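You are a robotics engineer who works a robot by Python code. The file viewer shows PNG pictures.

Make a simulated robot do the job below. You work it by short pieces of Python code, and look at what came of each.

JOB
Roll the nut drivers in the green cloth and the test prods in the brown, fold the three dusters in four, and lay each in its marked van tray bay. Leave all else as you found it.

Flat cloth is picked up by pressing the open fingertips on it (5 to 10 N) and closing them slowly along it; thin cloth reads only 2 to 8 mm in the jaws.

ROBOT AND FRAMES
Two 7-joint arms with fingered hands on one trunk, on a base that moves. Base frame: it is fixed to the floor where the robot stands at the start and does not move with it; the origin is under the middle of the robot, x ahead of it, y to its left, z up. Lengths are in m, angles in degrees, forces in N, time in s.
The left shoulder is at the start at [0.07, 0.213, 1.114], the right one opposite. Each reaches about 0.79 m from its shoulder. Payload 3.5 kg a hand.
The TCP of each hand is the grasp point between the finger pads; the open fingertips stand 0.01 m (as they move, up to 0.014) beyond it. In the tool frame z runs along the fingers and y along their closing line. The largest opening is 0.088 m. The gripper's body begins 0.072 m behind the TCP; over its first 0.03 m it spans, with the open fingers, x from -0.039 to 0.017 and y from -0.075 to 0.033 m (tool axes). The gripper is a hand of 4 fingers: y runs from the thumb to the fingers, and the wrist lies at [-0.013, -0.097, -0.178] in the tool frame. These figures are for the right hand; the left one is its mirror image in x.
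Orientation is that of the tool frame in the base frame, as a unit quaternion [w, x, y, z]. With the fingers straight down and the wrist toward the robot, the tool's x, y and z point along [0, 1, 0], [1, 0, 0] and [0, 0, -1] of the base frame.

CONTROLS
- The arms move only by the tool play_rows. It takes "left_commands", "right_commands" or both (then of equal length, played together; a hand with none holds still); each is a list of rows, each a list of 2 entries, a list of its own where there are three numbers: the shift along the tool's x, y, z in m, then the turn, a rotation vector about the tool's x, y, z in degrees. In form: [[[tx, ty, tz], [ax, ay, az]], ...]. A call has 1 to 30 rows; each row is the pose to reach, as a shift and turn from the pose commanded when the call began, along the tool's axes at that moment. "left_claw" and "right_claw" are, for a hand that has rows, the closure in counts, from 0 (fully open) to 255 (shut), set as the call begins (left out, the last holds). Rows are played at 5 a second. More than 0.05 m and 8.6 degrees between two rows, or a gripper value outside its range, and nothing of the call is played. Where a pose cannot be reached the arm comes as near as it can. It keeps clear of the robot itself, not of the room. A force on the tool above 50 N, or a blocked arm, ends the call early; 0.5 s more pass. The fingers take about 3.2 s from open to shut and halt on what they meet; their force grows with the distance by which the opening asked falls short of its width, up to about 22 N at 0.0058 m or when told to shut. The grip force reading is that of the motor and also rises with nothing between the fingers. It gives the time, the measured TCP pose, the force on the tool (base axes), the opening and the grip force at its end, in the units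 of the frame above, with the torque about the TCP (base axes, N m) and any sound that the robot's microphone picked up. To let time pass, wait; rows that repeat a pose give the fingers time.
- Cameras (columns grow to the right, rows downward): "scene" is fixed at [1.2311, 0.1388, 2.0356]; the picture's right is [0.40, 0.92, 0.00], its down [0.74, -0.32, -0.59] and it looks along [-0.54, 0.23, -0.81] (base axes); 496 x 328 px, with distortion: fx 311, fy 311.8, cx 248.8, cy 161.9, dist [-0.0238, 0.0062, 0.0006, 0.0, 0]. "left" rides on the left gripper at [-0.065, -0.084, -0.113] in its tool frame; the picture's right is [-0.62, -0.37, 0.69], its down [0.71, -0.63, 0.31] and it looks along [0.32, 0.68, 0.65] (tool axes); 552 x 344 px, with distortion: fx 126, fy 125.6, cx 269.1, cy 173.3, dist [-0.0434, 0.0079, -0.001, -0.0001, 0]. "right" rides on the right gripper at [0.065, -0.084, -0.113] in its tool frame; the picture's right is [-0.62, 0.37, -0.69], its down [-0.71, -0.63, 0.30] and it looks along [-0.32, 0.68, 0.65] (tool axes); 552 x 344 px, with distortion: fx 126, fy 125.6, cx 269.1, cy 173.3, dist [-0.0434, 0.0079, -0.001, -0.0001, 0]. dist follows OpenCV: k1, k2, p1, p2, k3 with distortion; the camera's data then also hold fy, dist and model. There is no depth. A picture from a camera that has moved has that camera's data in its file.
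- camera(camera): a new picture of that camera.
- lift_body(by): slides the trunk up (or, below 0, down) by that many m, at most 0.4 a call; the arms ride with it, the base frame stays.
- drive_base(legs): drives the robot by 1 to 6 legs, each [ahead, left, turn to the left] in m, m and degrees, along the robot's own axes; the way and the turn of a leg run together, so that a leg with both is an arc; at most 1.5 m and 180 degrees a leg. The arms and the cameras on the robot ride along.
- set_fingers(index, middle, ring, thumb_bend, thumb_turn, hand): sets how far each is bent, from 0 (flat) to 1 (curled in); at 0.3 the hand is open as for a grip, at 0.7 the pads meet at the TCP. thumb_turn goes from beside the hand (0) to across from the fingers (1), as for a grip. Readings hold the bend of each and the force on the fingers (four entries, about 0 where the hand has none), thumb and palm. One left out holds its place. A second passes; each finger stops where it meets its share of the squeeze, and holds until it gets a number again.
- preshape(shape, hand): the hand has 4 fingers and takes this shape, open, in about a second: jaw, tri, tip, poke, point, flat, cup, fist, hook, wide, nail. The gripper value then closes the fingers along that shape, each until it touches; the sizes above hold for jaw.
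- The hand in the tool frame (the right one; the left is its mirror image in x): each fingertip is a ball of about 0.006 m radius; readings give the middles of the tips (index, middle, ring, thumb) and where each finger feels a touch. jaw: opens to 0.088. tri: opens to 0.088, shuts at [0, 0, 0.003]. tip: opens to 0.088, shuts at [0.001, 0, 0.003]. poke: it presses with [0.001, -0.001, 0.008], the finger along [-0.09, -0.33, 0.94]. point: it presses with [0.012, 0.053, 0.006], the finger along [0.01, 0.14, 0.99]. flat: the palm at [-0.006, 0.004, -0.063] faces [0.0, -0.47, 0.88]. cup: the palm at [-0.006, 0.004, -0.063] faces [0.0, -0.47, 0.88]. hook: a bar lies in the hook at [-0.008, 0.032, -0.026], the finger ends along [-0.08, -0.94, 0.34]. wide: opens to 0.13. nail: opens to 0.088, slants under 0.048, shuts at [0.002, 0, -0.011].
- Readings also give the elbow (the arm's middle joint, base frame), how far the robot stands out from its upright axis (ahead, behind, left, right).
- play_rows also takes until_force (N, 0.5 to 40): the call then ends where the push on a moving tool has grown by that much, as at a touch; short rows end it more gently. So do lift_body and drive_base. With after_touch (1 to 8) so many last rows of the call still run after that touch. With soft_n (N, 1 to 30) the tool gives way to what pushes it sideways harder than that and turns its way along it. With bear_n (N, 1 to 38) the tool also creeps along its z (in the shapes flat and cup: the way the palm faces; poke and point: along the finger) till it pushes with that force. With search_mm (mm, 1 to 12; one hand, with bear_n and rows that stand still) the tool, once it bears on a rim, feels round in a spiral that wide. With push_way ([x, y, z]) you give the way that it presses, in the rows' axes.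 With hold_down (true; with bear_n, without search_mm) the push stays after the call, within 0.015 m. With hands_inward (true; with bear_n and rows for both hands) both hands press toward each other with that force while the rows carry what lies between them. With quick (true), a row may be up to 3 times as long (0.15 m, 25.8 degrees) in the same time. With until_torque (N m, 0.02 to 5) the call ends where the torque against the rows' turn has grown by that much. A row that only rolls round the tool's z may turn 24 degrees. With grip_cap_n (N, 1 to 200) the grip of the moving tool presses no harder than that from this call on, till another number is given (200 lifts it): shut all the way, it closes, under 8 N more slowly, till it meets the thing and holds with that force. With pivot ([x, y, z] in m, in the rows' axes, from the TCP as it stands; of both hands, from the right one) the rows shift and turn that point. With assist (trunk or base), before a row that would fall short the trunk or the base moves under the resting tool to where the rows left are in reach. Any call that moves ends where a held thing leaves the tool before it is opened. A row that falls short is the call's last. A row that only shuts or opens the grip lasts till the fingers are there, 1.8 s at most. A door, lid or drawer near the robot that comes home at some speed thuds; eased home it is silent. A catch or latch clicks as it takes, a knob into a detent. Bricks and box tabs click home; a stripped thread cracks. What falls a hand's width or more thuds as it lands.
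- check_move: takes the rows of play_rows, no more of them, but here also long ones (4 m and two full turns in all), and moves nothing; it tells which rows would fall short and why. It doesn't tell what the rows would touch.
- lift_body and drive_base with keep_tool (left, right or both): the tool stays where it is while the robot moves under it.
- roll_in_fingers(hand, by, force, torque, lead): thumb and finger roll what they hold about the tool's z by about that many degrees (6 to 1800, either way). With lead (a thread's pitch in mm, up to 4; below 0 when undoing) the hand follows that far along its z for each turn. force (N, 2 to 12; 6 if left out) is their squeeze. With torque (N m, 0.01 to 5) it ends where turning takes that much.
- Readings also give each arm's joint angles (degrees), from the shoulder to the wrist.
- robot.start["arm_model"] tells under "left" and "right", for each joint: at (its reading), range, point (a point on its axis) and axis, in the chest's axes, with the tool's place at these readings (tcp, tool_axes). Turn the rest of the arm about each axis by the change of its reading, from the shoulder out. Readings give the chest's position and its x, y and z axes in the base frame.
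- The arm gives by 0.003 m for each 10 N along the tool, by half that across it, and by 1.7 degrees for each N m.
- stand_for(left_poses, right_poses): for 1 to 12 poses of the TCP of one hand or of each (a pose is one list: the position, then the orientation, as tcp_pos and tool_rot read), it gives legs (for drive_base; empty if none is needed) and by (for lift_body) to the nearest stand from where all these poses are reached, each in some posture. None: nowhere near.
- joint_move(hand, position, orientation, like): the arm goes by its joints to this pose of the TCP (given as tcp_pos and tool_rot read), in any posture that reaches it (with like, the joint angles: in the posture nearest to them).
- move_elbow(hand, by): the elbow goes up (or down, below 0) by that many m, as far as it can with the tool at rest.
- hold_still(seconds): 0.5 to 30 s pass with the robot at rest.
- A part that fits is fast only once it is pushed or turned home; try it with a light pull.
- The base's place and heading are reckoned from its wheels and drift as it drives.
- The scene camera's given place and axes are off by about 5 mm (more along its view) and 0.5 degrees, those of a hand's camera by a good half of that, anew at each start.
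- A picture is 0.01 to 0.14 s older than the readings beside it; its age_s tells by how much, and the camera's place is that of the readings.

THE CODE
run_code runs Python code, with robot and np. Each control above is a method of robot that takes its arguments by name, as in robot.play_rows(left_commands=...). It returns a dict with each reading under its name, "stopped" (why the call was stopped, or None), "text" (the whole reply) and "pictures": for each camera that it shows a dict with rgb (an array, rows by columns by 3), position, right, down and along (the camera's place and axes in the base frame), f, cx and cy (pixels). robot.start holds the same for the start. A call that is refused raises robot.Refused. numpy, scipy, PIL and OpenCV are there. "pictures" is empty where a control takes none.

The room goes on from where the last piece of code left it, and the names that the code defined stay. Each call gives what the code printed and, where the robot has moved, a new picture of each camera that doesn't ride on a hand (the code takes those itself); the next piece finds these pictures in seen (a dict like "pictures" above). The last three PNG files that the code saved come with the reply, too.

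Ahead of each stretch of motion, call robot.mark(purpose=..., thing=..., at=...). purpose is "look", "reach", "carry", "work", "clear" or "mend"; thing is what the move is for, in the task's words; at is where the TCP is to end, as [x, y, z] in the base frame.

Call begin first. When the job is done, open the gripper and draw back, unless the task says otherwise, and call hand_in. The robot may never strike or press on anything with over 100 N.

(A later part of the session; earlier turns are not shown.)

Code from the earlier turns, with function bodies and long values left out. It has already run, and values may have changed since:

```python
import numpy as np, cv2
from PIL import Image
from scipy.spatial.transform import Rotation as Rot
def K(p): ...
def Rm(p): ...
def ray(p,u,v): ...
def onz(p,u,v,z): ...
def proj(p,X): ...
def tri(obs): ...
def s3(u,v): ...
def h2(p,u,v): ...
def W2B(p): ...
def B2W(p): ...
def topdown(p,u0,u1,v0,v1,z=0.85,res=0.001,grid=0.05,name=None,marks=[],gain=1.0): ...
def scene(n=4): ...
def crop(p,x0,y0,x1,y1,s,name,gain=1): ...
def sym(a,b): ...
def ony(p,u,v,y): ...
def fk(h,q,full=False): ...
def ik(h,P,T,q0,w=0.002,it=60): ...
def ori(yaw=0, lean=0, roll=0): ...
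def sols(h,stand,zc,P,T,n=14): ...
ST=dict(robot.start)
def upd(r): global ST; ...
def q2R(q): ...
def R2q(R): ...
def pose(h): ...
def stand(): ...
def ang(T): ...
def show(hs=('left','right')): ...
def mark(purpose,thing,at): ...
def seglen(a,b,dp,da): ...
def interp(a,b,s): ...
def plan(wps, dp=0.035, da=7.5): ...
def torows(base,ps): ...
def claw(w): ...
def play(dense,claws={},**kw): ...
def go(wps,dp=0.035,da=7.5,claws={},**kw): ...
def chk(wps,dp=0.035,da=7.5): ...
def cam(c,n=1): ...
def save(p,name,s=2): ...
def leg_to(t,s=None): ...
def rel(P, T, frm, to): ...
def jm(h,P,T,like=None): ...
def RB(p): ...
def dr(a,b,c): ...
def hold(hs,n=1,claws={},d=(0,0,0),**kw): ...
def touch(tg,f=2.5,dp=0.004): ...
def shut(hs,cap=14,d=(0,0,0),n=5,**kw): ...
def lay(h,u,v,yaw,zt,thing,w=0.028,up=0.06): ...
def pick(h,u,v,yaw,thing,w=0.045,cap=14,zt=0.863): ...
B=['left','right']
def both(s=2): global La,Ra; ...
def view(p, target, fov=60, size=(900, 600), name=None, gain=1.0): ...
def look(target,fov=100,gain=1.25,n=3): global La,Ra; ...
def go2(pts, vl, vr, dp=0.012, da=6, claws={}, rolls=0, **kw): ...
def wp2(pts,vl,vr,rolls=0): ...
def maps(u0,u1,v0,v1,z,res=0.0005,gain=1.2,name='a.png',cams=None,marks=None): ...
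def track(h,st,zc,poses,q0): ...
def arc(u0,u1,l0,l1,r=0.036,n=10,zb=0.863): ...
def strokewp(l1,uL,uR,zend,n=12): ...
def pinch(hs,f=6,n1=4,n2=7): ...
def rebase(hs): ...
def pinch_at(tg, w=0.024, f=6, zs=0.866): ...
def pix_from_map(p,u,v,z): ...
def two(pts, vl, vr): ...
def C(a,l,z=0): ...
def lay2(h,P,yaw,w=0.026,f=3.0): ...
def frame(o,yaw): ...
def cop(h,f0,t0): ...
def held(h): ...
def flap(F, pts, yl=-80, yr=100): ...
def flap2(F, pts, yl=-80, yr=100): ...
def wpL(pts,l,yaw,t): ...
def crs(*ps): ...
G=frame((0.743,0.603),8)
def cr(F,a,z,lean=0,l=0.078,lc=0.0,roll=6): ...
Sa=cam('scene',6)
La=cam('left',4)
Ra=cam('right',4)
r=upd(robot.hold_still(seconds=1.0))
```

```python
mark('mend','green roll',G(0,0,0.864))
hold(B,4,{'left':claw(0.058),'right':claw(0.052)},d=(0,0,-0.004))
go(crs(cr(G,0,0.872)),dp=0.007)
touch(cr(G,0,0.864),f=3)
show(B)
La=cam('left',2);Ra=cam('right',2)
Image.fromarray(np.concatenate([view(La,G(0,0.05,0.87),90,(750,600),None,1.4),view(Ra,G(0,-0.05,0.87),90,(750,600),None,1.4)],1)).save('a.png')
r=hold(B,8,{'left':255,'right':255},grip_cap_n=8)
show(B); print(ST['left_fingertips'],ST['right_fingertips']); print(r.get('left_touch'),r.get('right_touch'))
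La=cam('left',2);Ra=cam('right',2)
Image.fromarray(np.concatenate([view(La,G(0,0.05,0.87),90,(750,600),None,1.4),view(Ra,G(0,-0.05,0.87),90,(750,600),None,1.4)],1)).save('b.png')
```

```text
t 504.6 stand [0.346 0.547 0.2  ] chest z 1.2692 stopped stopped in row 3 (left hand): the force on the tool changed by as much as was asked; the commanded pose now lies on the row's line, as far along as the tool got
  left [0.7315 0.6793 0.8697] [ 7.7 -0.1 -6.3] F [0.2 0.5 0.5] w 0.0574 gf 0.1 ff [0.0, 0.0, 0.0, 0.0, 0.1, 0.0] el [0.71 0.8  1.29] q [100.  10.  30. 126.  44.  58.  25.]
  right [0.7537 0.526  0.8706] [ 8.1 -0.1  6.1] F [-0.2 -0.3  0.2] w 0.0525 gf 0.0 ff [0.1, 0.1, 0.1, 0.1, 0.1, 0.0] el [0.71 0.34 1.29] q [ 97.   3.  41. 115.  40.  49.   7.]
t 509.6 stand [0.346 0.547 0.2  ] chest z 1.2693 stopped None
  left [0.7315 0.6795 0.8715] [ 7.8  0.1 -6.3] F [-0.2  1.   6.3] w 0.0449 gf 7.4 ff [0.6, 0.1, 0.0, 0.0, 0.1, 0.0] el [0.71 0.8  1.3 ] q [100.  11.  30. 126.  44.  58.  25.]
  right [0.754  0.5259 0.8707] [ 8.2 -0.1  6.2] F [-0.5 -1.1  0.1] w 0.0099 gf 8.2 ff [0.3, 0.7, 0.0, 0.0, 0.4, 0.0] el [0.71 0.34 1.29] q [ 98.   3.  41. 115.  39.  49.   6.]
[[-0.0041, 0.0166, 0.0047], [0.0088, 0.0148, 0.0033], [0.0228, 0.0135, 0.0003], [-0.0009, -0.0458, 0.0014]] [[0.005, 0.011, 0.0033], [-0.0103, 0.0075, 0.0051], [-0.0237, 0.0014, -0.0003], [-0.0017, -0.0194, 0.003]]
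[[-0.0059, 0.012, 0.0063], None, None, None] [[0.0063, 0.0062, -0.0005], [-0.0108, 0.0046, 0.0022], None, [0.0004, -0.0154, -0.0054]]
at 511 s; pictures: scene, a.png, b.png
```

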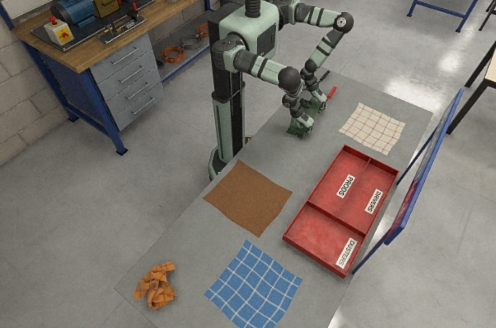

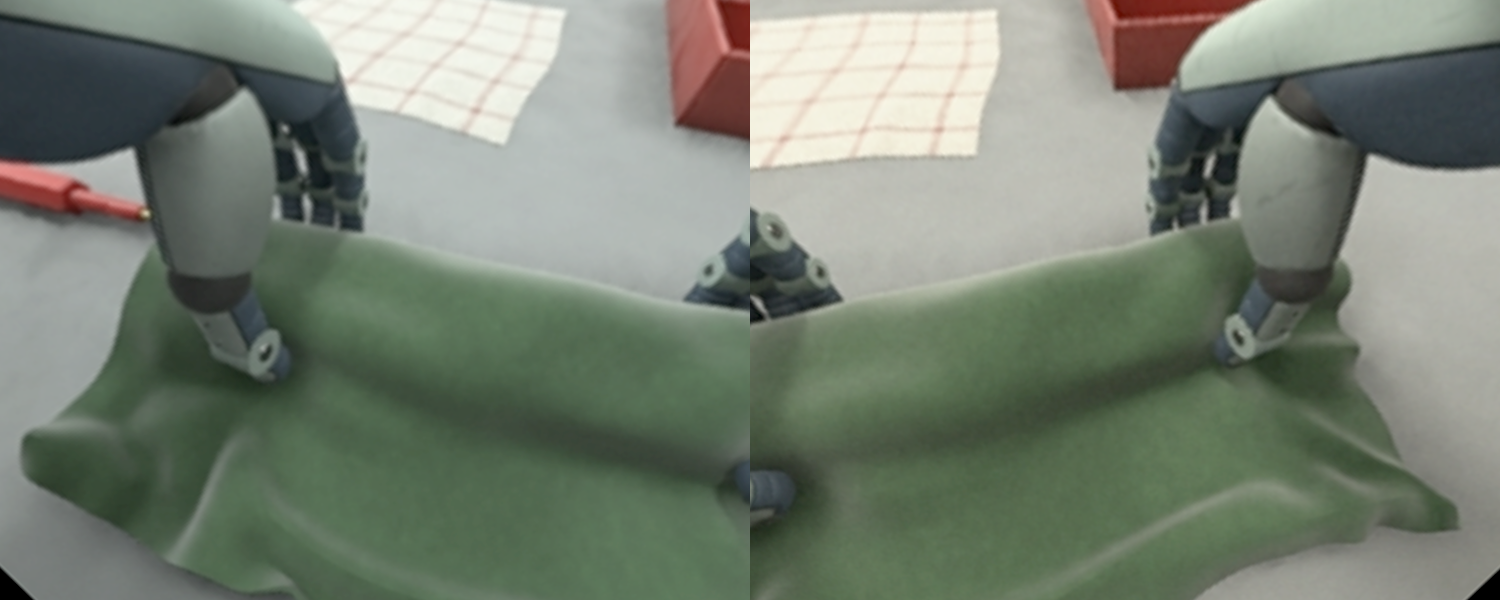

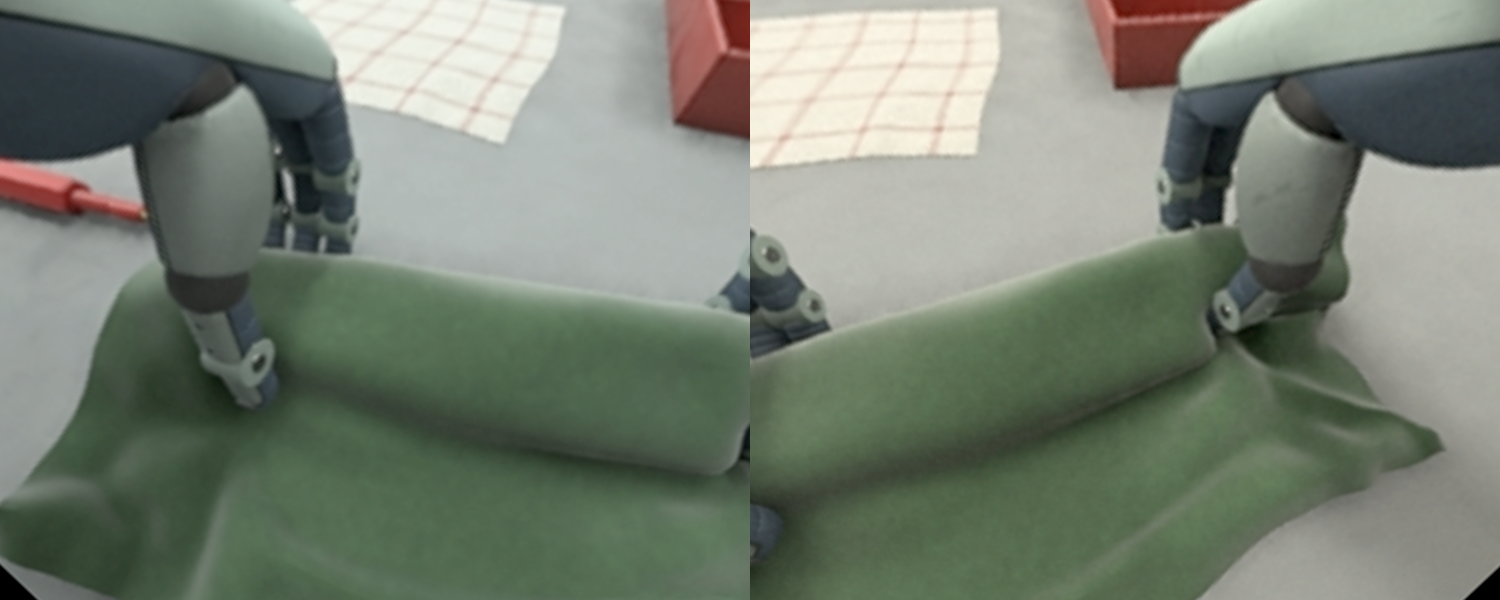

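```python
T=ori(8,0,-6)
PL=G(-0.014,0.076,0.870)
hold(['left'],3,{'left':claw(0.078)})
go({'left':[(PL,T)]},dp=0.007)
touch({'left':(G(-0.014,0.076,0.8615),T)},f=3); show(['left'])
r=hold(['left'],8,{'left':255},grip_cap_n=8)
show(B); print(ST['left_fingertips'],ST['right_fingertips']); print(r.get('left_touch'),r.get('right_touch'))
La=cam('left',2);Ra=cam('right',2)
Image.fromarray(np.concatenate([view(La,G(0,0.05,0.87),90,(750,600),None,1.4),view(Ra,G(0,-0.05,0.87),90,(750,600),None,1.4)],1)).save('b.png')
```

```text
t 518.3 stand [0.346 0.547 0.2  ] chest z 1.2692 stopped stopped in row 2 (left hand): the force on the tool changed by as much as was asked; the commanded pose now lies on the row's line, as far along as the tool got
  left [0.7186 0.6764 0.8623] [ 8.3  0.  -5.6] F [0.1 0.  0. ] w 0.0772 gf 0.0 ff [0.0, 0.2, 0.0, 0.0, 0.0, 0.1] el [0.71 0.79 1.28] q [ 96.   8.  32. 126.  53.  60.  34.]
t 523.3 stand [0.346 0.547 0.2  ] chest z 1.2693 stopped None
  left [0.7186 0.6771 0.8629] [ 8.4  0.1 -5.6] F [0.9 1.9 2.9] w 0.0182 gf 7.7 ff [0.4, 2.6, 0.0, 0.1, 4.3, 0.0] el [0.71 0.79 1.28] q [ 96.   8.  32. 126.  52.  59.  34.]
  right [0.7543 0.526  0.8707] [ 8.1 -0.2  6.2] F [-0.2 -1.4  0.2] w 0.0083 gf 8.2 ff [0.1, 0.0, 0.0, 0.1, 2.1, 0.0] el [0.71 0.34 1.29] q [ 98.   3.  41. 115.  39.  49.   6.]
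[[-0.0053, 0.0123, 0.0041], [0.0099, 0.0006, 0.004], [0.0233, 0.0003, 0.001], [-0.0013, -0.0326, 0.0028]] [[0.005, 0.011, 0.0033], [-0.0087, 0.0061, 0.0038], [-0.0242, 0.0, 0.0], [-0.0027, -0.0191, 0.0033]]
[[-0.0074, 0.017, -0.017], [0.0136, -0.0005, 0.011], None, [-0.0004, -0.0278, 0.0004]] [None, None, None, [-0.0002, -0.0161, -0.005]]
at 524 s; pictures: scene, b.png
```

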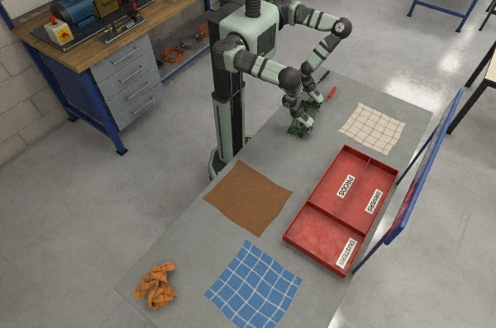

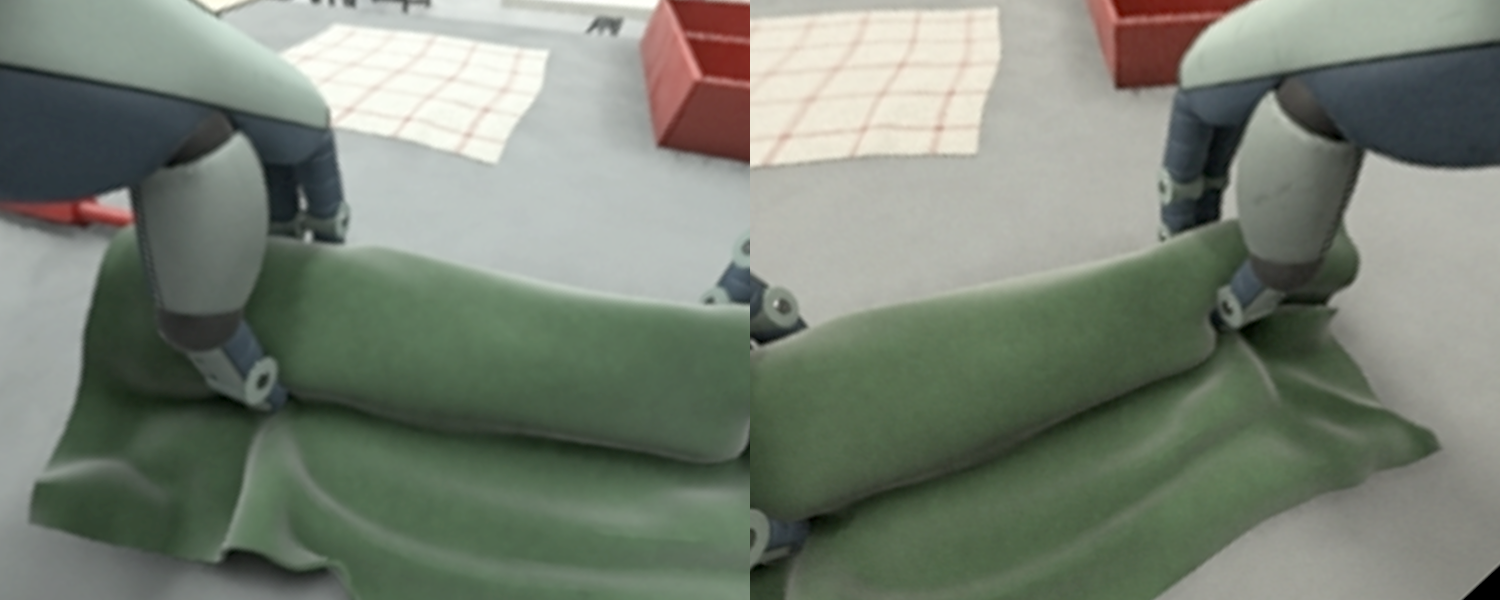

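```python
mark('work','green roll',G(0,0,0.89))
PL,TL=pose('left');PR,TR=pose('right')
go({'left':[(PL+[0,-0.001,0.024],TL)],'right':[(PR+[0,0.001,0.02],TR)]},dp=0.008)
r=hold(B,2)
show(B); print(r.get('left_mean force'),r.get('right_mean force'),r.get('left_touch'),r.get('right_touch'));print(ST['left_fingertips'],ST['right_fingertips'])
Sa=cam('scene',3);La=cam('left',2);Ra=cam('right',2)
crop(Sa,280,90,340,150,14,'c.png',1.6)
Image.fromarray(np.concatenate([view(La,G(0,0.05,0.89),90,(750,600),None,1.4),view(Ra,G(0,-0.05,0.89),90,(750,600),None,1.4)],1)).save('b.png')
```

```text
t 526.3 stand [0.346 0.547 0.2  ] chest z 1.2692 stopped None
  left [0.7183 0.6759 0.886 ] [ 8.3 -0.  -5.7] F [ 0.1  1.3 -1.5] w 0.0158 gf 8.0 ff [0.1, 0.0, 0.2, 0.1, 4.4, 0.2] el [0.71 0.78 1.3 ] q [100.   8.  35. 130.  58.  57.  39.]
  right [0.7544 0.5267 0.8908] [ 8.1 -0.1  6.3] F [ 0.2 -2.  -0.8] w 0.0079 gf 8.2 ff [1.1, 0.0, 0.0, 0.0, 0.4, 0.0] el [0.71 0.34 1.3 ] q [100.   3.  43. 118.  43.  48.   9.]
[-1.14, 1.5, -1.47] [1.38, -1.9, -0.71] [None, None, None, [-0.0007, -0.027, -0.0006]] [[0.0059, 0.0095, -0.005], None, None, [-0.0015, -0.0119, -0.0034]]
[[-0.0045, 0.0107, 0.0033], [0.0099, 0.0002, 0.0042], [0.0241, -0.0001, 0.0007], [-0.0009, -0.0311, 0.0034]] [[0.005, 0.0094, 0.0035], [-0.0083, 0.005, 0.0043], [-0.0242, 0.0, 0.0], [-0.0034, -0.0154, 0.002]]
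at 528 s; pictures: scene, c.png, b.png
```

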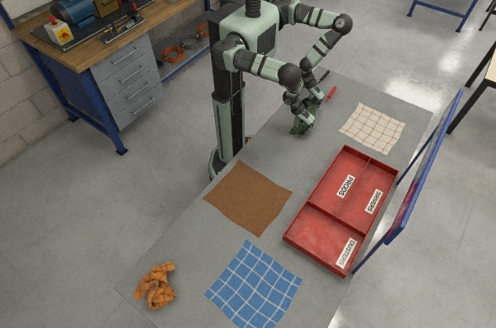

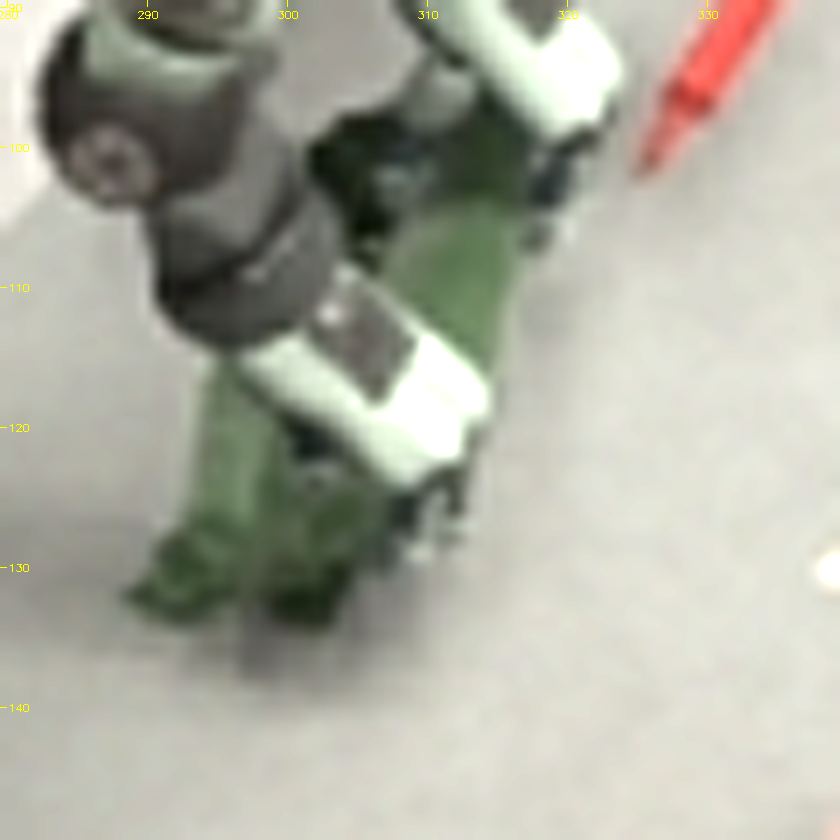

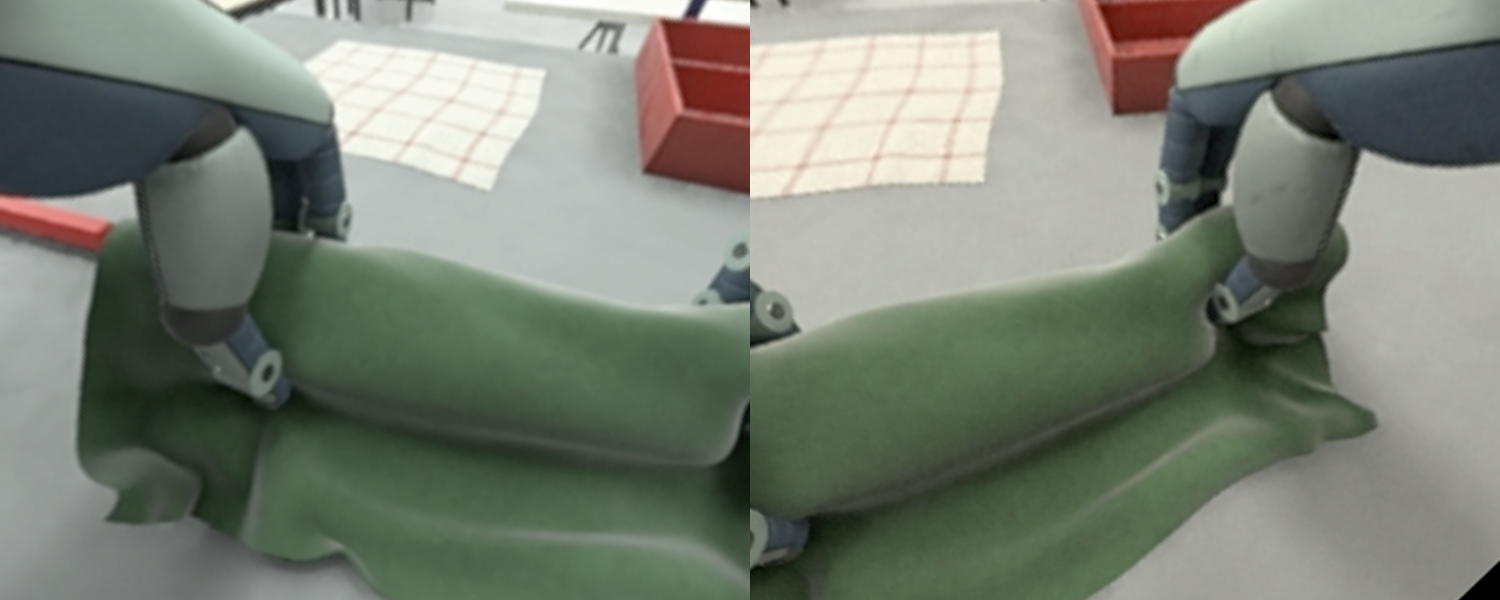

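```python
class Rig:
    def __init__(s,o,yaw):
        s.o=np.array(o,float); Rz=Rot.from_euler('z',yaw,degrees=True).as_matrix()
        s.rel={h:(Rz.T@(pose(h)[0]-s.o),Rz.T@pose(h)[1]) for h in B}
    def __call__(s,P,yaw=0,lean=0,roll=0):
        R=(Rot.from_euler('z',yaw,degrees=True)*Rot.from_euler('y',lean,degrees=True)*Rot.from_euler('x',roll,degrees=True)).as_matrix()
        return {h:(np.array(P)+R@s.rel[h][0],R@s.rel[h][1]) for h in B}
RG=Rig((0.728,0.600,0.888),16)
RG.rel['left']=(RG.rel['left'][0]+[0,0.001,0],RG.rel['left'][1]); RG.rel['right']=(RG.rel['right'][0]+[0,-0.001,0],RG.rel['right'][1])
print({h:(RG.rel[h][0].round(3),ang(RG.rel[h][1])) for h in B})
mark('carry','green roll',(1.16,0.345,0.865))
go(crs(RG((0.74,0.595,0.93),12,-3),RG((0.775,0.56,0.995),0,-12)),dp=0.02,da=4)
show(B)
Sa=cam('scene',3);La=cam('left',2);Ra=cam('right',2)
crop(Sa,280,80,360,150,11,'c.png',1.5)
Image.fromarray(np.concatenate([view(La,(0.77,0.60,0.98),100,(750,600),None,1.4),view(Ra,(0.77,0.52,0.98),100,(750,600),None,1.4)],1)).save('b.png')
for zc in (1.27,1.15):
  for h in B:
    print(zc,h)
    track(h,(0.51,0.345,0),zc,[RG(P,0,l)[h] for P,l in [((0.95,0.345,1.0),-12),((1.1,0.345,1.0),-20),((1.20,0.345,0.98),-25),((1.20,0.345,0.93),-25),((1.16,0.345,0.90),-10),((1.16,0.345,0.868),-5)]],ST[h+'_joint angles'])
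```

```text
{'left': (array([ 0.012,  0.077, -0.002]), array([-7.7, -0. , -5.7])), 'right': (array([ 0.005, -0.079,  0.003]), array([-7.9, -0.1,  6.3]))}
t 530.4 stand [0.346 0.547 0.2  ] chest z 1.2692 stopped None
  left [0.7863 0.6363 0.9956] [ -8.1 -11.9  -4.1] F [ 0.4  0.  -1.4] w 0.0139 gf 8.2 ff [0.1, 0.1, 0.1, 0.1, 5.1, 0.0] el [0.68 0.82 1.39] q [119.  16.  39. 134.  42.  54.   6.]
  right [0.7791 0.4822 0.9988] [ -7.9 -12.2   7.8] F [-0.7 -0.5 -1.1] w 0.0053 gf 7.9 ff [0.8, 0.1, 0.0, 0.0, 0.0, 0.0] el [0.68 0.39 1.39] q [119.  -7.  44. 132.  70.  44.  60.]
1.27 left
[0.962 0.422 1.   ] [ -7.8 -11.9  -4.1] err 0.000 0.0 [119.  15.  41. 130.  42.  50.   5.] el [0.84 0.61 1.39] j5 [ 0.33  0.12 -0.04]
[1.112 0.422 1.002] [ -8.1 -19.8  -2.9] err 0.000 0.0 [115.  12.  31. 101.  16.  39. -18.] el [0.85 0.6  1.37] j5 [ 0.43  0.14 -0.07]
[1.211 0.422 0.983] [ -8.4 -24.8  -2.1] err 0.000 0.0 [103.   6.  28.  71.   7.  28. -24.] el [0.87 0.57 1.31] j5 [ 0.51  0.14 -0.11]
[1.211 0.422 0.933] [ -8.4 -24.8  -2.1] err 0.000 0.0 [ 94.   4.  26.  64.   3.  29. -25.] el [0.88 0.56 1.27] j5 [ 0.51  0.14 -0.16]
[1.172 0.422 0.9  ] [-7.8 -9.9 -4.3] err 0.000 0.0 [ 95.   4.  28.  65.  10.  16. -21.] el [0.88 0.56 1.27] j5 [ 0.5   0.14 -0.15]
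[1.172 0.422 0.867] [-7.7 -5.  -5. ] err 0.000 0.0 [ 89.   2.  28.  55.  11.   7. -22.] el [0.87 0.55 1.24] j5 [ 0.51  0.13 -0.18]
1.27 right
[0.955 0.266 1.004] [ -8.1 -12.    7.9] err 0.000 0.0 [120.  -1.  43. 130.  64.  45.  50.] el [0.84 0.16 1.4 ] j5 [ 0.3  -0.06 -0.05]
[1.104 0.266 1.004] [ -8.4 -19.9   9.1] err 0.000 0.0 [118.  -1.  29. 102.  33.  40.  18.] el [0.85 0.15 1.38] j5 [ 0.42 -0.09 -0.07]
[1.204 0.266 0.985] [ -8.7 -24.8   9.9] err 0.000 0.0 [106.  -5.  22.  73.  21.  32.   8.] el [0.87 0.16 1.32] j5 [ 0.49 -0.1  -0.11]
[1.204 0.266 0.935] [ -8.7 -24.8   9.9] err 0.000 0.0 [97. -6. 20. 66. 19. 33.  7.] el [0.87 0.17 1.28] j5 [ 0.49 -0.1  -0.16]
[1.165 0.266 0.904] [ -8.  -10.    7.6] err 0.000 0.0 [98. -5. 22. 68. 21. 19.  7.] el [0.87 0.17 1.29] j5 [ 0.49 -0.1  -0.15]
[1.165 0.266 0.871] [-8.  -5.   6.9] err 0.000 0.0 [92. -6. 21. 59. 20. 11.  4.] el [0.87 0.17 1.26] j5 [ 0.5  -0.1  -0.17]
1.15 left
[0.962 0.422 1.   ] [ -7.8 -11.9  -4.1] err 0.000 0.0 [141.  21.  49. 136.  48.  28.   9.] el [0.77 0.64 1.36] j5 [0.3  0.12 0.07]
[1.112 0.422 1.002] [ -8.1 -19.8  -2.9] err 0.000 0.0 [129.  18.  41. 106.  29.  27. -16.] el [0.81 0.63 1.32] j5 [0.42 0.14 0.05]
[1.211 0.422 0.983] [ -8.4 -24.8  -2.1] err 0.000 0.0 [117.  12.  37.  80.  18.  21. -26.] el [0.85 0.6  1.26] j5 [0.5  0.14 0.01]
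[1.211 0.422 0.933] [ -8.4 -24.8  -2.1] err 0.000 0.0 [111.  11.  35.  78.  13.  25. -27.] el [0.86 0.59 1.23] j5 [ 0.5   0.14 -0.04]
[1.172 0.422 0.9  ] [-7.8 -9.9 -4.3] err 0.000 0.0 [111.  11.  37.  79.  21.  12. -23.] el [0.86 0.59 1.24] j5 [ 0.5   0.14 -0.04]
[1.172 0.422 0.867] [-7.7 -5.  -5. ] err 0.000 0.0 [107.   9.  37.  72.  21.   6. -23.] el [0.87 0.58 1.21] j5 [ 0.51  0.13 -0.06]
1.15 right
[0.955 0.266 1.004] [ -8.1 -12.    7.9] err 0.000 0.0 [139.  12.  56. 136.  66.  24.  39.] el [0.78 0.09 1.36] j5 [ 0.28 -0.08  0.07]
[1.104 0.266 1.004] [ -8.4 -19.9   9.1] err 0.000 0.0 [130.  12.  45. 107.  46.  30.  10.] el [0.82 0.09 1.32] j5 [ 0.41 -0.1   0.05]
[1.204 0.266 0.985] [ -8.7 -24.8   9.9] err 0.000 0.0 [118.   6.  38.  82.  31.  27.  -3.] el [0.85 0.11 1.27] j5 [ 0.49 -0.1   0.01]
[1.204 0.266 0.935] [ -8.7 -24.8   9.9] err 0.000 0.0 [112.   5.  36.  79.  28.  31.  -3.] el [0.86 0.12 1.24] j5 [ 0.49 -0.11 -0.04]
[1.165 0.266 0.904] [ -8.  -10.    7.6] err 0.000 0.0 [113.   6.  38.  80.  34.  17.  -2.] el [0.86 0.12 1.24] j5 [ 0.49 -0.1  -0.03]
[1.165 0.266 0.871] [-8.  -5.   6.9] err 0.000 0.0 [108.   4.  38.  74.  33.  11.  -4.] el [0.87 0.13 1.22] j5 [ 0.5  -0.1  -0.05]
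at 532 s; pictures: scene, c.png, b.png
```

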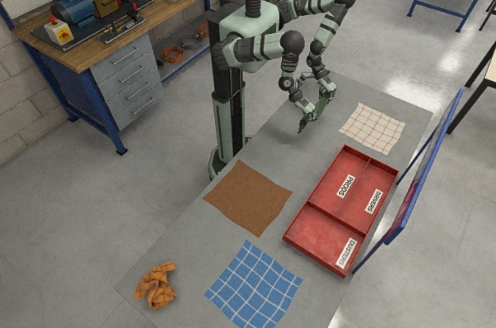

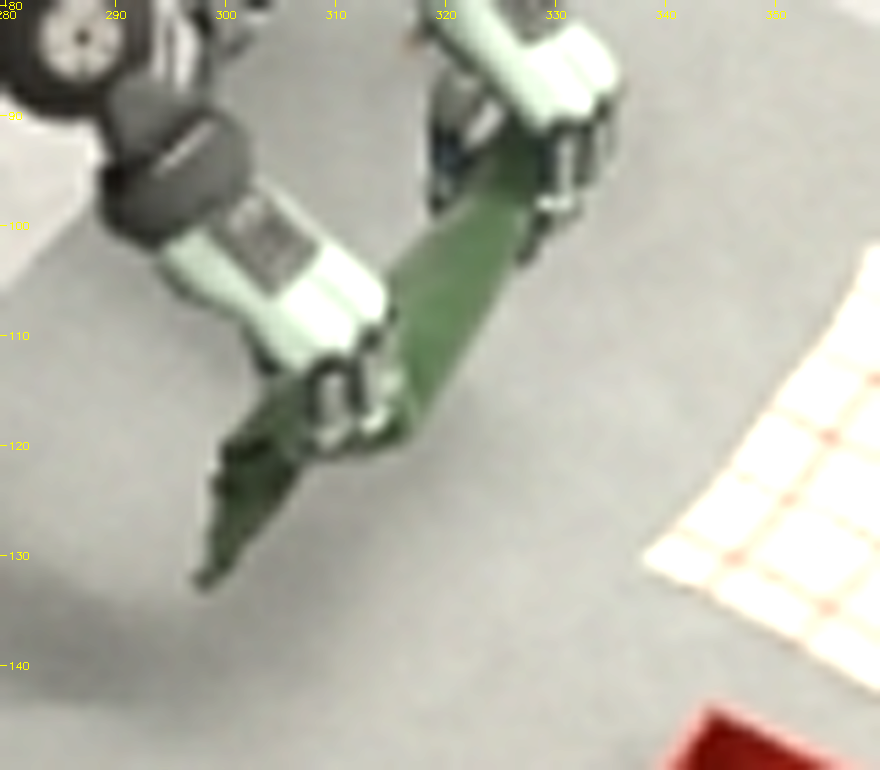

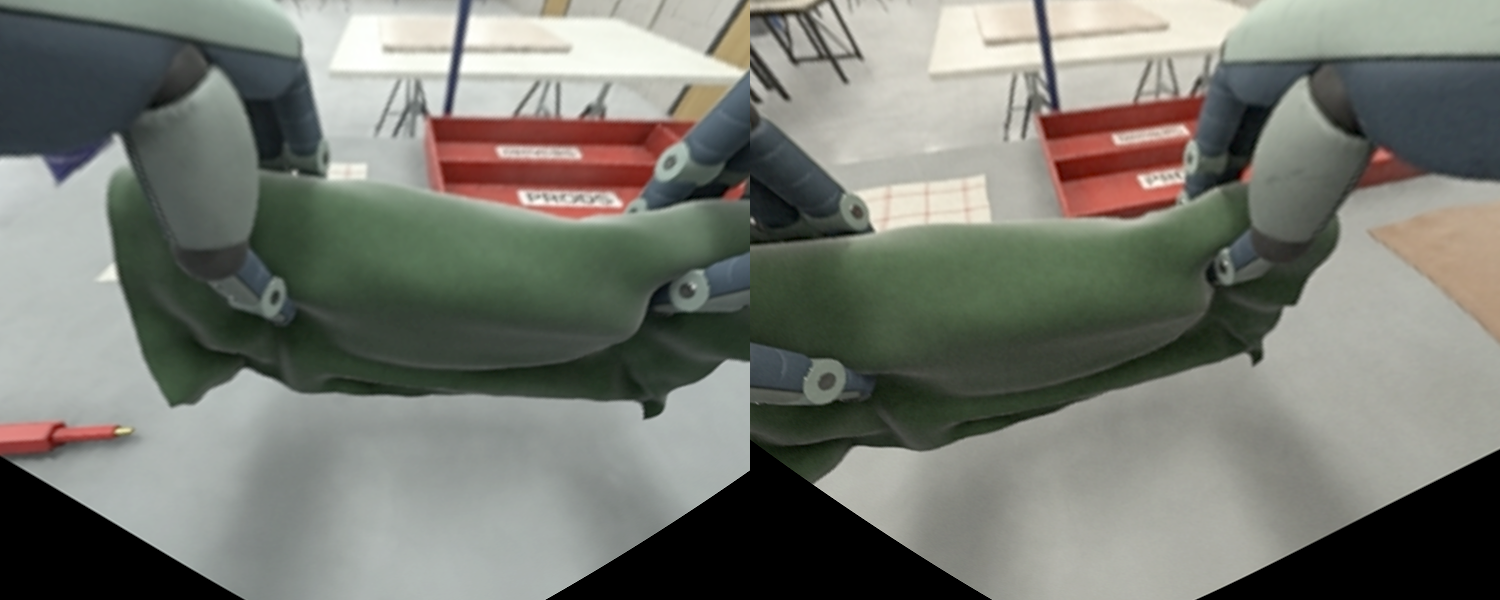

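```python
def vray(p,target,fov,size,x,y):
    o=p['position']; f=W2B(target)-o; f/=np.linalg.norm(f)
    r=np.cross(f,[0,0,1.]); r/=np.linalg.norm(r); d=np.cross(f,r)
    F=size[0]/2/np.tan(np.radians(fov/2))
    Dd=f+(x-size[0]/2)/F*r+(y-size[1]/2)/F*d
    return B2W(o),B2W(Dd/np.linalg.norm(Dd))
def meet(*rays):
    A=sum(np.eye(3)-np.outer(d,d) for o,d in rays); b=sum((np.eye(3)-np.outer(d,d))@o for o,d in rays)
    P=np.linalg.solve(A,b); return P.round(4),[round(float(np.linalg.norm(np.cross(P-o,d))),4) for o,d in rays]
def pray(p,x,y):
    a=onz(p,(x,y),0.85) if True else None
    o=B2W(p['position']); d=np.array(a).ravel()-o; return o,d/np.linalg.norm(d)
rl=vray(La,(0.77,0.60,0.98),100,(750,600),648,417); rr=vray(Ra,(0.77,0.52,0.98),100,(750,600),507,363)
print(meet(rl,rr))
try: print(meet(rl,rr,pray(Sa,297.7,132.6)))
except Exception as e: print(e)
```

```text
(array([0.7545, 0.4258, 0.8936]), [0.0007, 0.0007])
onz() missing 1 required positional argument: 'z'
at 532 s; pictures: none, as the robot has not moved
```

```python
def moved(s0,s1,P):
    R0=Rot.from_euler('z',s0[2],degrees=True).as_matrix();R1=Rot.from_euler('z',s1[2],degrees=True).as_matrix()
    return R1@R0.T@(np.array(P)-[s0[0],s0[1],0])+[s1[0],s1[1],0]
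upd(robot.drive_base(legs=[leg_to((0.505,0.33,0.0))]))
show(B)
go(crs(RG((0.975,0.342,1.012),0,-15),RG((1.06,0.34,1.015),0,-20)),dp=0.03,da=4)
show(B)
Sa=cam('scene',2);La=cam('left',2);Ra=cam('right',2)
maps(0.90,1.30,0.10,0.60,0.895,res=0.0007,name='a.png',gain=1.2)
Image.fromarray(np.concatenate([view(La,(1.06,0.38,0.98),110,(750,600),None,1.4),view(Ra,(1.06,0.30,0.98),110,(750,600),None,1.4)],1)).save('b.png')
crop(Sa,300,120,420,240,7,'c.png',1.3)
```

```text
t 536.7 stand [0.51  0.326 0.3  ] chest z 1.2693 stopped None
  left [0.9498 0.4131 0.9954] [ -8.3 -11.8  -3.9] F [ 0.5  0.3 -1.5] w 0.0139 gf 7.9 ff [0.2, 0.0, 0.0, 0.0, 5.0, 0.0] el [0.84 0.6  1.39] q [119.  16.  39. 135.  42.  54.   7.]
  right [0.9421 0.2583 0.9985] [ -8.1 -11.9   8. ] F [-0.4 -0.8 -1.3] w 0.0053 gf 7.8 ff [0.7, 0.1, 0.1, 0.0, 0.1, 0.0] el [0.84 0.17 1.39] q [120.  -7.  44. 132.  71.  43.  60.]
t 539.0 stand [0.51  0.326 0.4  ] chest z 1.2681 stopped None
  left [1.0713 0.4192 1.0167] [ -8. -20.  -3.] F [ 0.1  0.4 -1.6] w 0.0135 gf 7.9 ff [0.1, 0.0, 0.1, 0.0, 5.2, 0.0] el [0.84 0.62 1.38] q [118.  20.  36. 114.  22.  46. -20.]
  right [1.0635 0.2646 1.0189] [ -8.1 -19.9   8.9] F [-0.5 -0.4 -1. ] w 0.0053 gf 8.1 ff [0.7, 0.1, 0.1, 0.1, 0.1, 0.1] el [0.85 0.12 1.39] q [119.   2.  39. 112.  48.  45.  26.]
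at 541 s; pictures: scene, a.png, b.png, c.png
```

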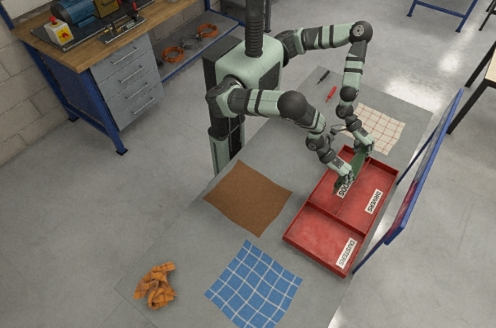

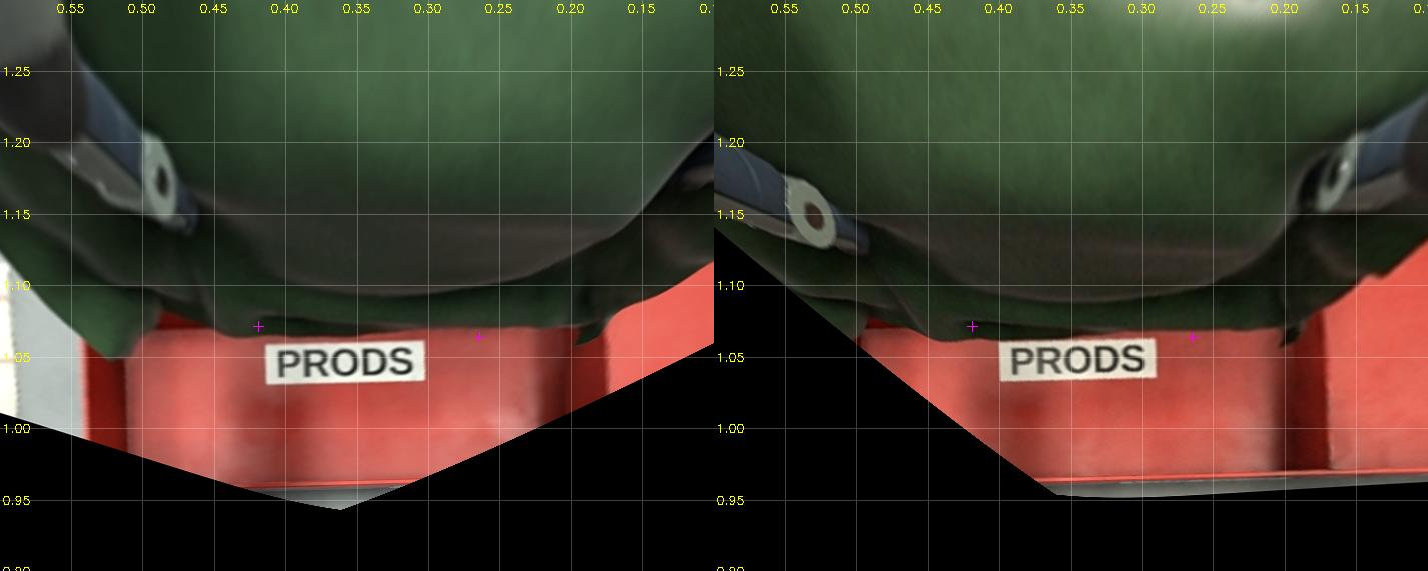

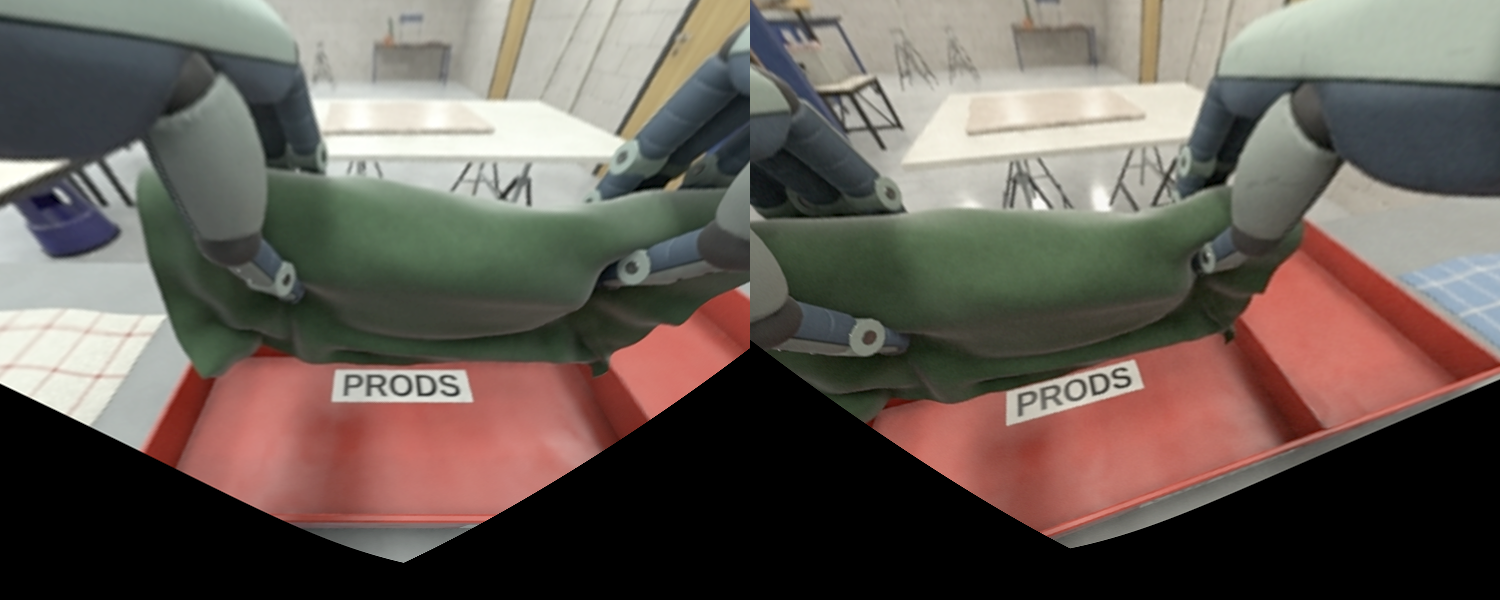

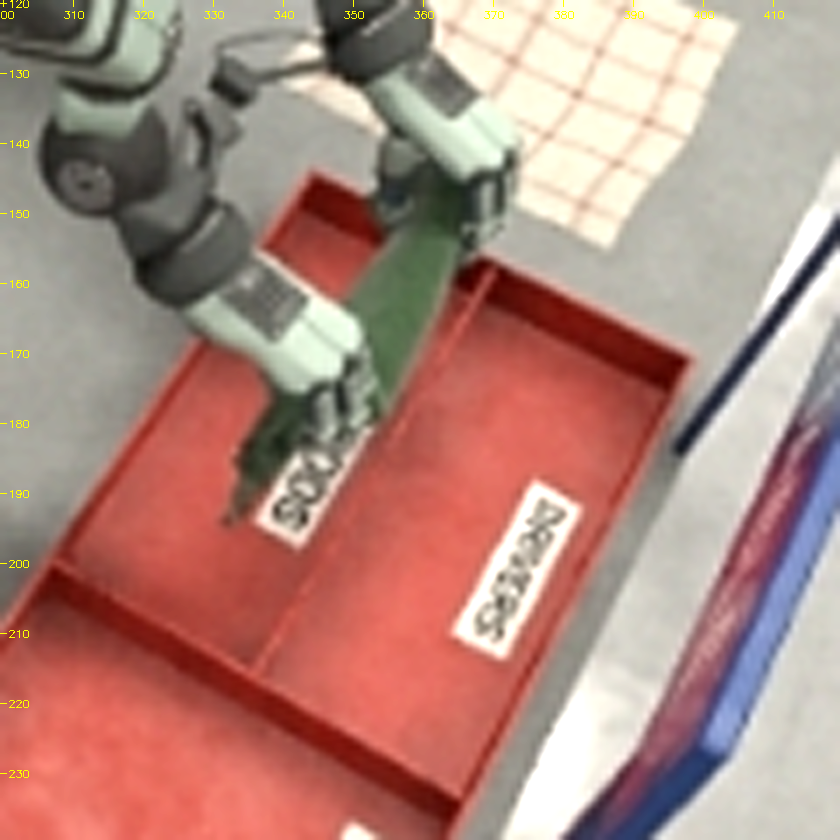

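```python
W=crs(RG((1.15,0.333,1.012),1,-23),RG((1.229,0.33,0.998),1,-25),RG((1.231,0.33,0.945),1,-25),RG((1.217,0.333,0.924),1,-22),RG((1.198,0.337,0.912),1,-18))
print(chk(W,dp=0.03)[:200])
go(W,dp=[0.03,0.025,0.015,0.01,0.01],da=4)
show(B)
Sa=cam('scene',2);La=cam('left',2);Ra=cam('right',2)
Image.fromarray(np.concatenate([view(La,(1.19,0.38,0.90),110,(750,600),None,1.4),view(Ra,(1.19,0.30,0.90),110,(750,600),None,1.4)],1)).save('b.png')
crop(Sa,330,140,420,240,9,'c.png',1.3)
```

```text
every row is in reach
left fingertips at the last pose, as now bent (base frame): [[0.827, 0.98, 0.914], [0.815, 0.99, 0.91], [0.808, 1.003, 0.912], [0.792, 0.968, 0.902]]
right fingertips at the last
t 548.2 stand [0.51  0.326 0.4  ] chest z 1.2703 stopped None
  left [1.2084 0.4131 0.9141] [ -7.2 -17.6  -3.1] F [ 0.3 -0.4 -1.1] w 0.0135 gf 7.4 ff [0.0, 0.1, 0.0, 0.1, 4.9, 0.1] el [0.87 0.56 1.26] q [ 92.   7.  34.  61.   8.  21. -30.]
  right [1.2035 0.2572 0.9182] [ -7.9 -18.1   8.9] F [-0.3 -0.1 -1.4] w 0.0053 gf 8.1 ff [0.5, 0.1, 0.0, 0.0, 0.0, 0.0] el [0.87 0.14 1.27] q [95. -3. 26. 62. 20. 25. -0.]
at 549 s; pictures: scene, b.png, c.png
```

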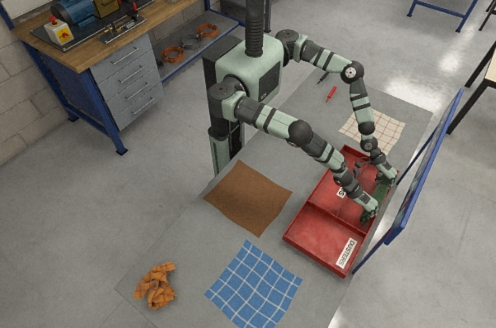

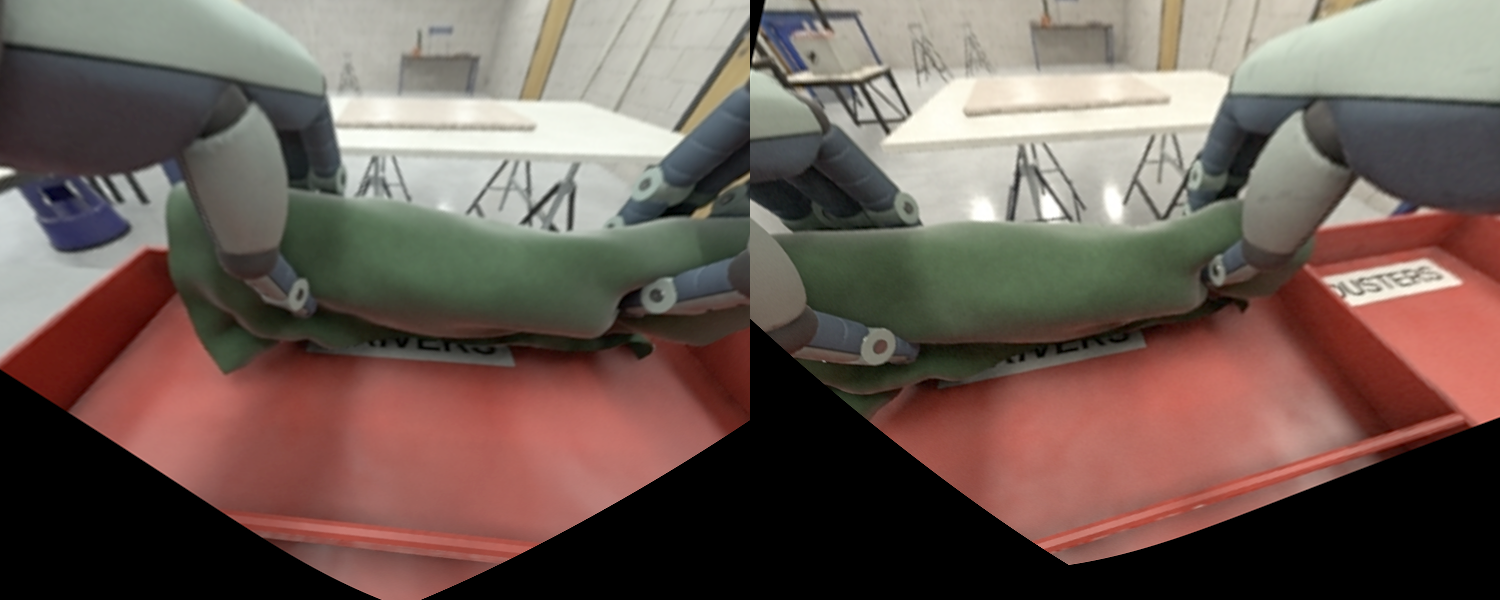

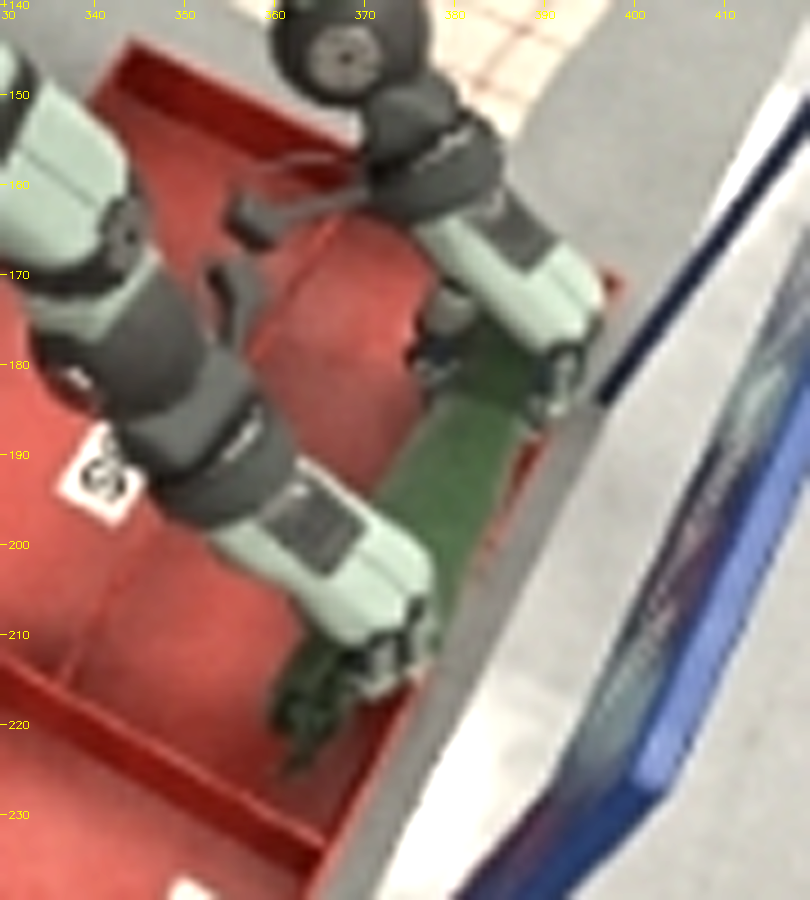

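```python
go(crs(RG((1.181,0.342,0.902),1,-12),RG((1.167,0.346,0.889),1,-6),RG((1.162,0.348,0.879),1,-3)),dp=0.008,da=3,until_force=4)
show(B)
touch(RG((1.162,0.348,0.862),1,-2),f=2.5)
show(B)
Sa=cam('scene',2);La=cam('left',2);Ra=cam('right',2)
Image.fromarray(np.concatenate([view(La,(1.16,0.39,0.87),110,(750,600),None,1.4),view(Ra,(1.16,0.31,0.87),110,(750,600),None,1.4)],1)).save('b.png')
crop(Sa,330,140,420,240,9,'c.png',1.3)
```

```text
t 551.4 stand [0.51  0.326 0.4  ] chest z 1.2704 stopped None
  left [1.1722 0.4254 0.8785] [-6.5 -3.2 -5.2] F [0.5 0.2 0.3] w 0.0129 gf 8.1 ff [0.0, 0.1, 0.1, 0.1, 4.4, 0.1] el [0.87 0.56 1.25] q [ 91.   7.  34.  59.  15.   7. -27.]
  right [1.1684 0.2687 0.8817] [-6.7 -2.6  6.7] F [ 0.3 -0.8 -0.4] w 0.0053 gf 8.4 ff [0.5, 0.1, 0.0, 0.0, 0.1, 0.0] el [0.87 0.15 1.26] q [93. -5. 28. 57. 24.  8. -2.]
t 552.7 stand [0.51  0.326 0.4  ] chest z 1.2703 stopped stopped in row 3 (left hand): the force on the tool changed by as much as was asked; the commanded pose now lies on the row's line, as far along as the tool got
  left [1.1728 0.4256 0.8744] [-6.5 -2.7 -5.5] F [ 0.2  0.1 -0.5] w 0.0106 gf 8.0 ff [0.7, 0.1, 0.0, 0.0, 2.0, 0.0] el [0.87 0.56 1.25] q [ 90.   7.  34.  58.  14.   6. -27.]
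  right [1.169  0.2689 0.8774] [-6.7 -2.6  6.7] F [ 0.1 -0.3 -0.5] w 0.0059 gf 8.1 ff [0.5, 0.1, 0.1, 0.0, 0.1, 0.0] el [0.87 0.15 1.25] q [92. -5. 28. 56. 24.  8. -2.]
at 553 s; pictures: scene, b.png, c.png
```

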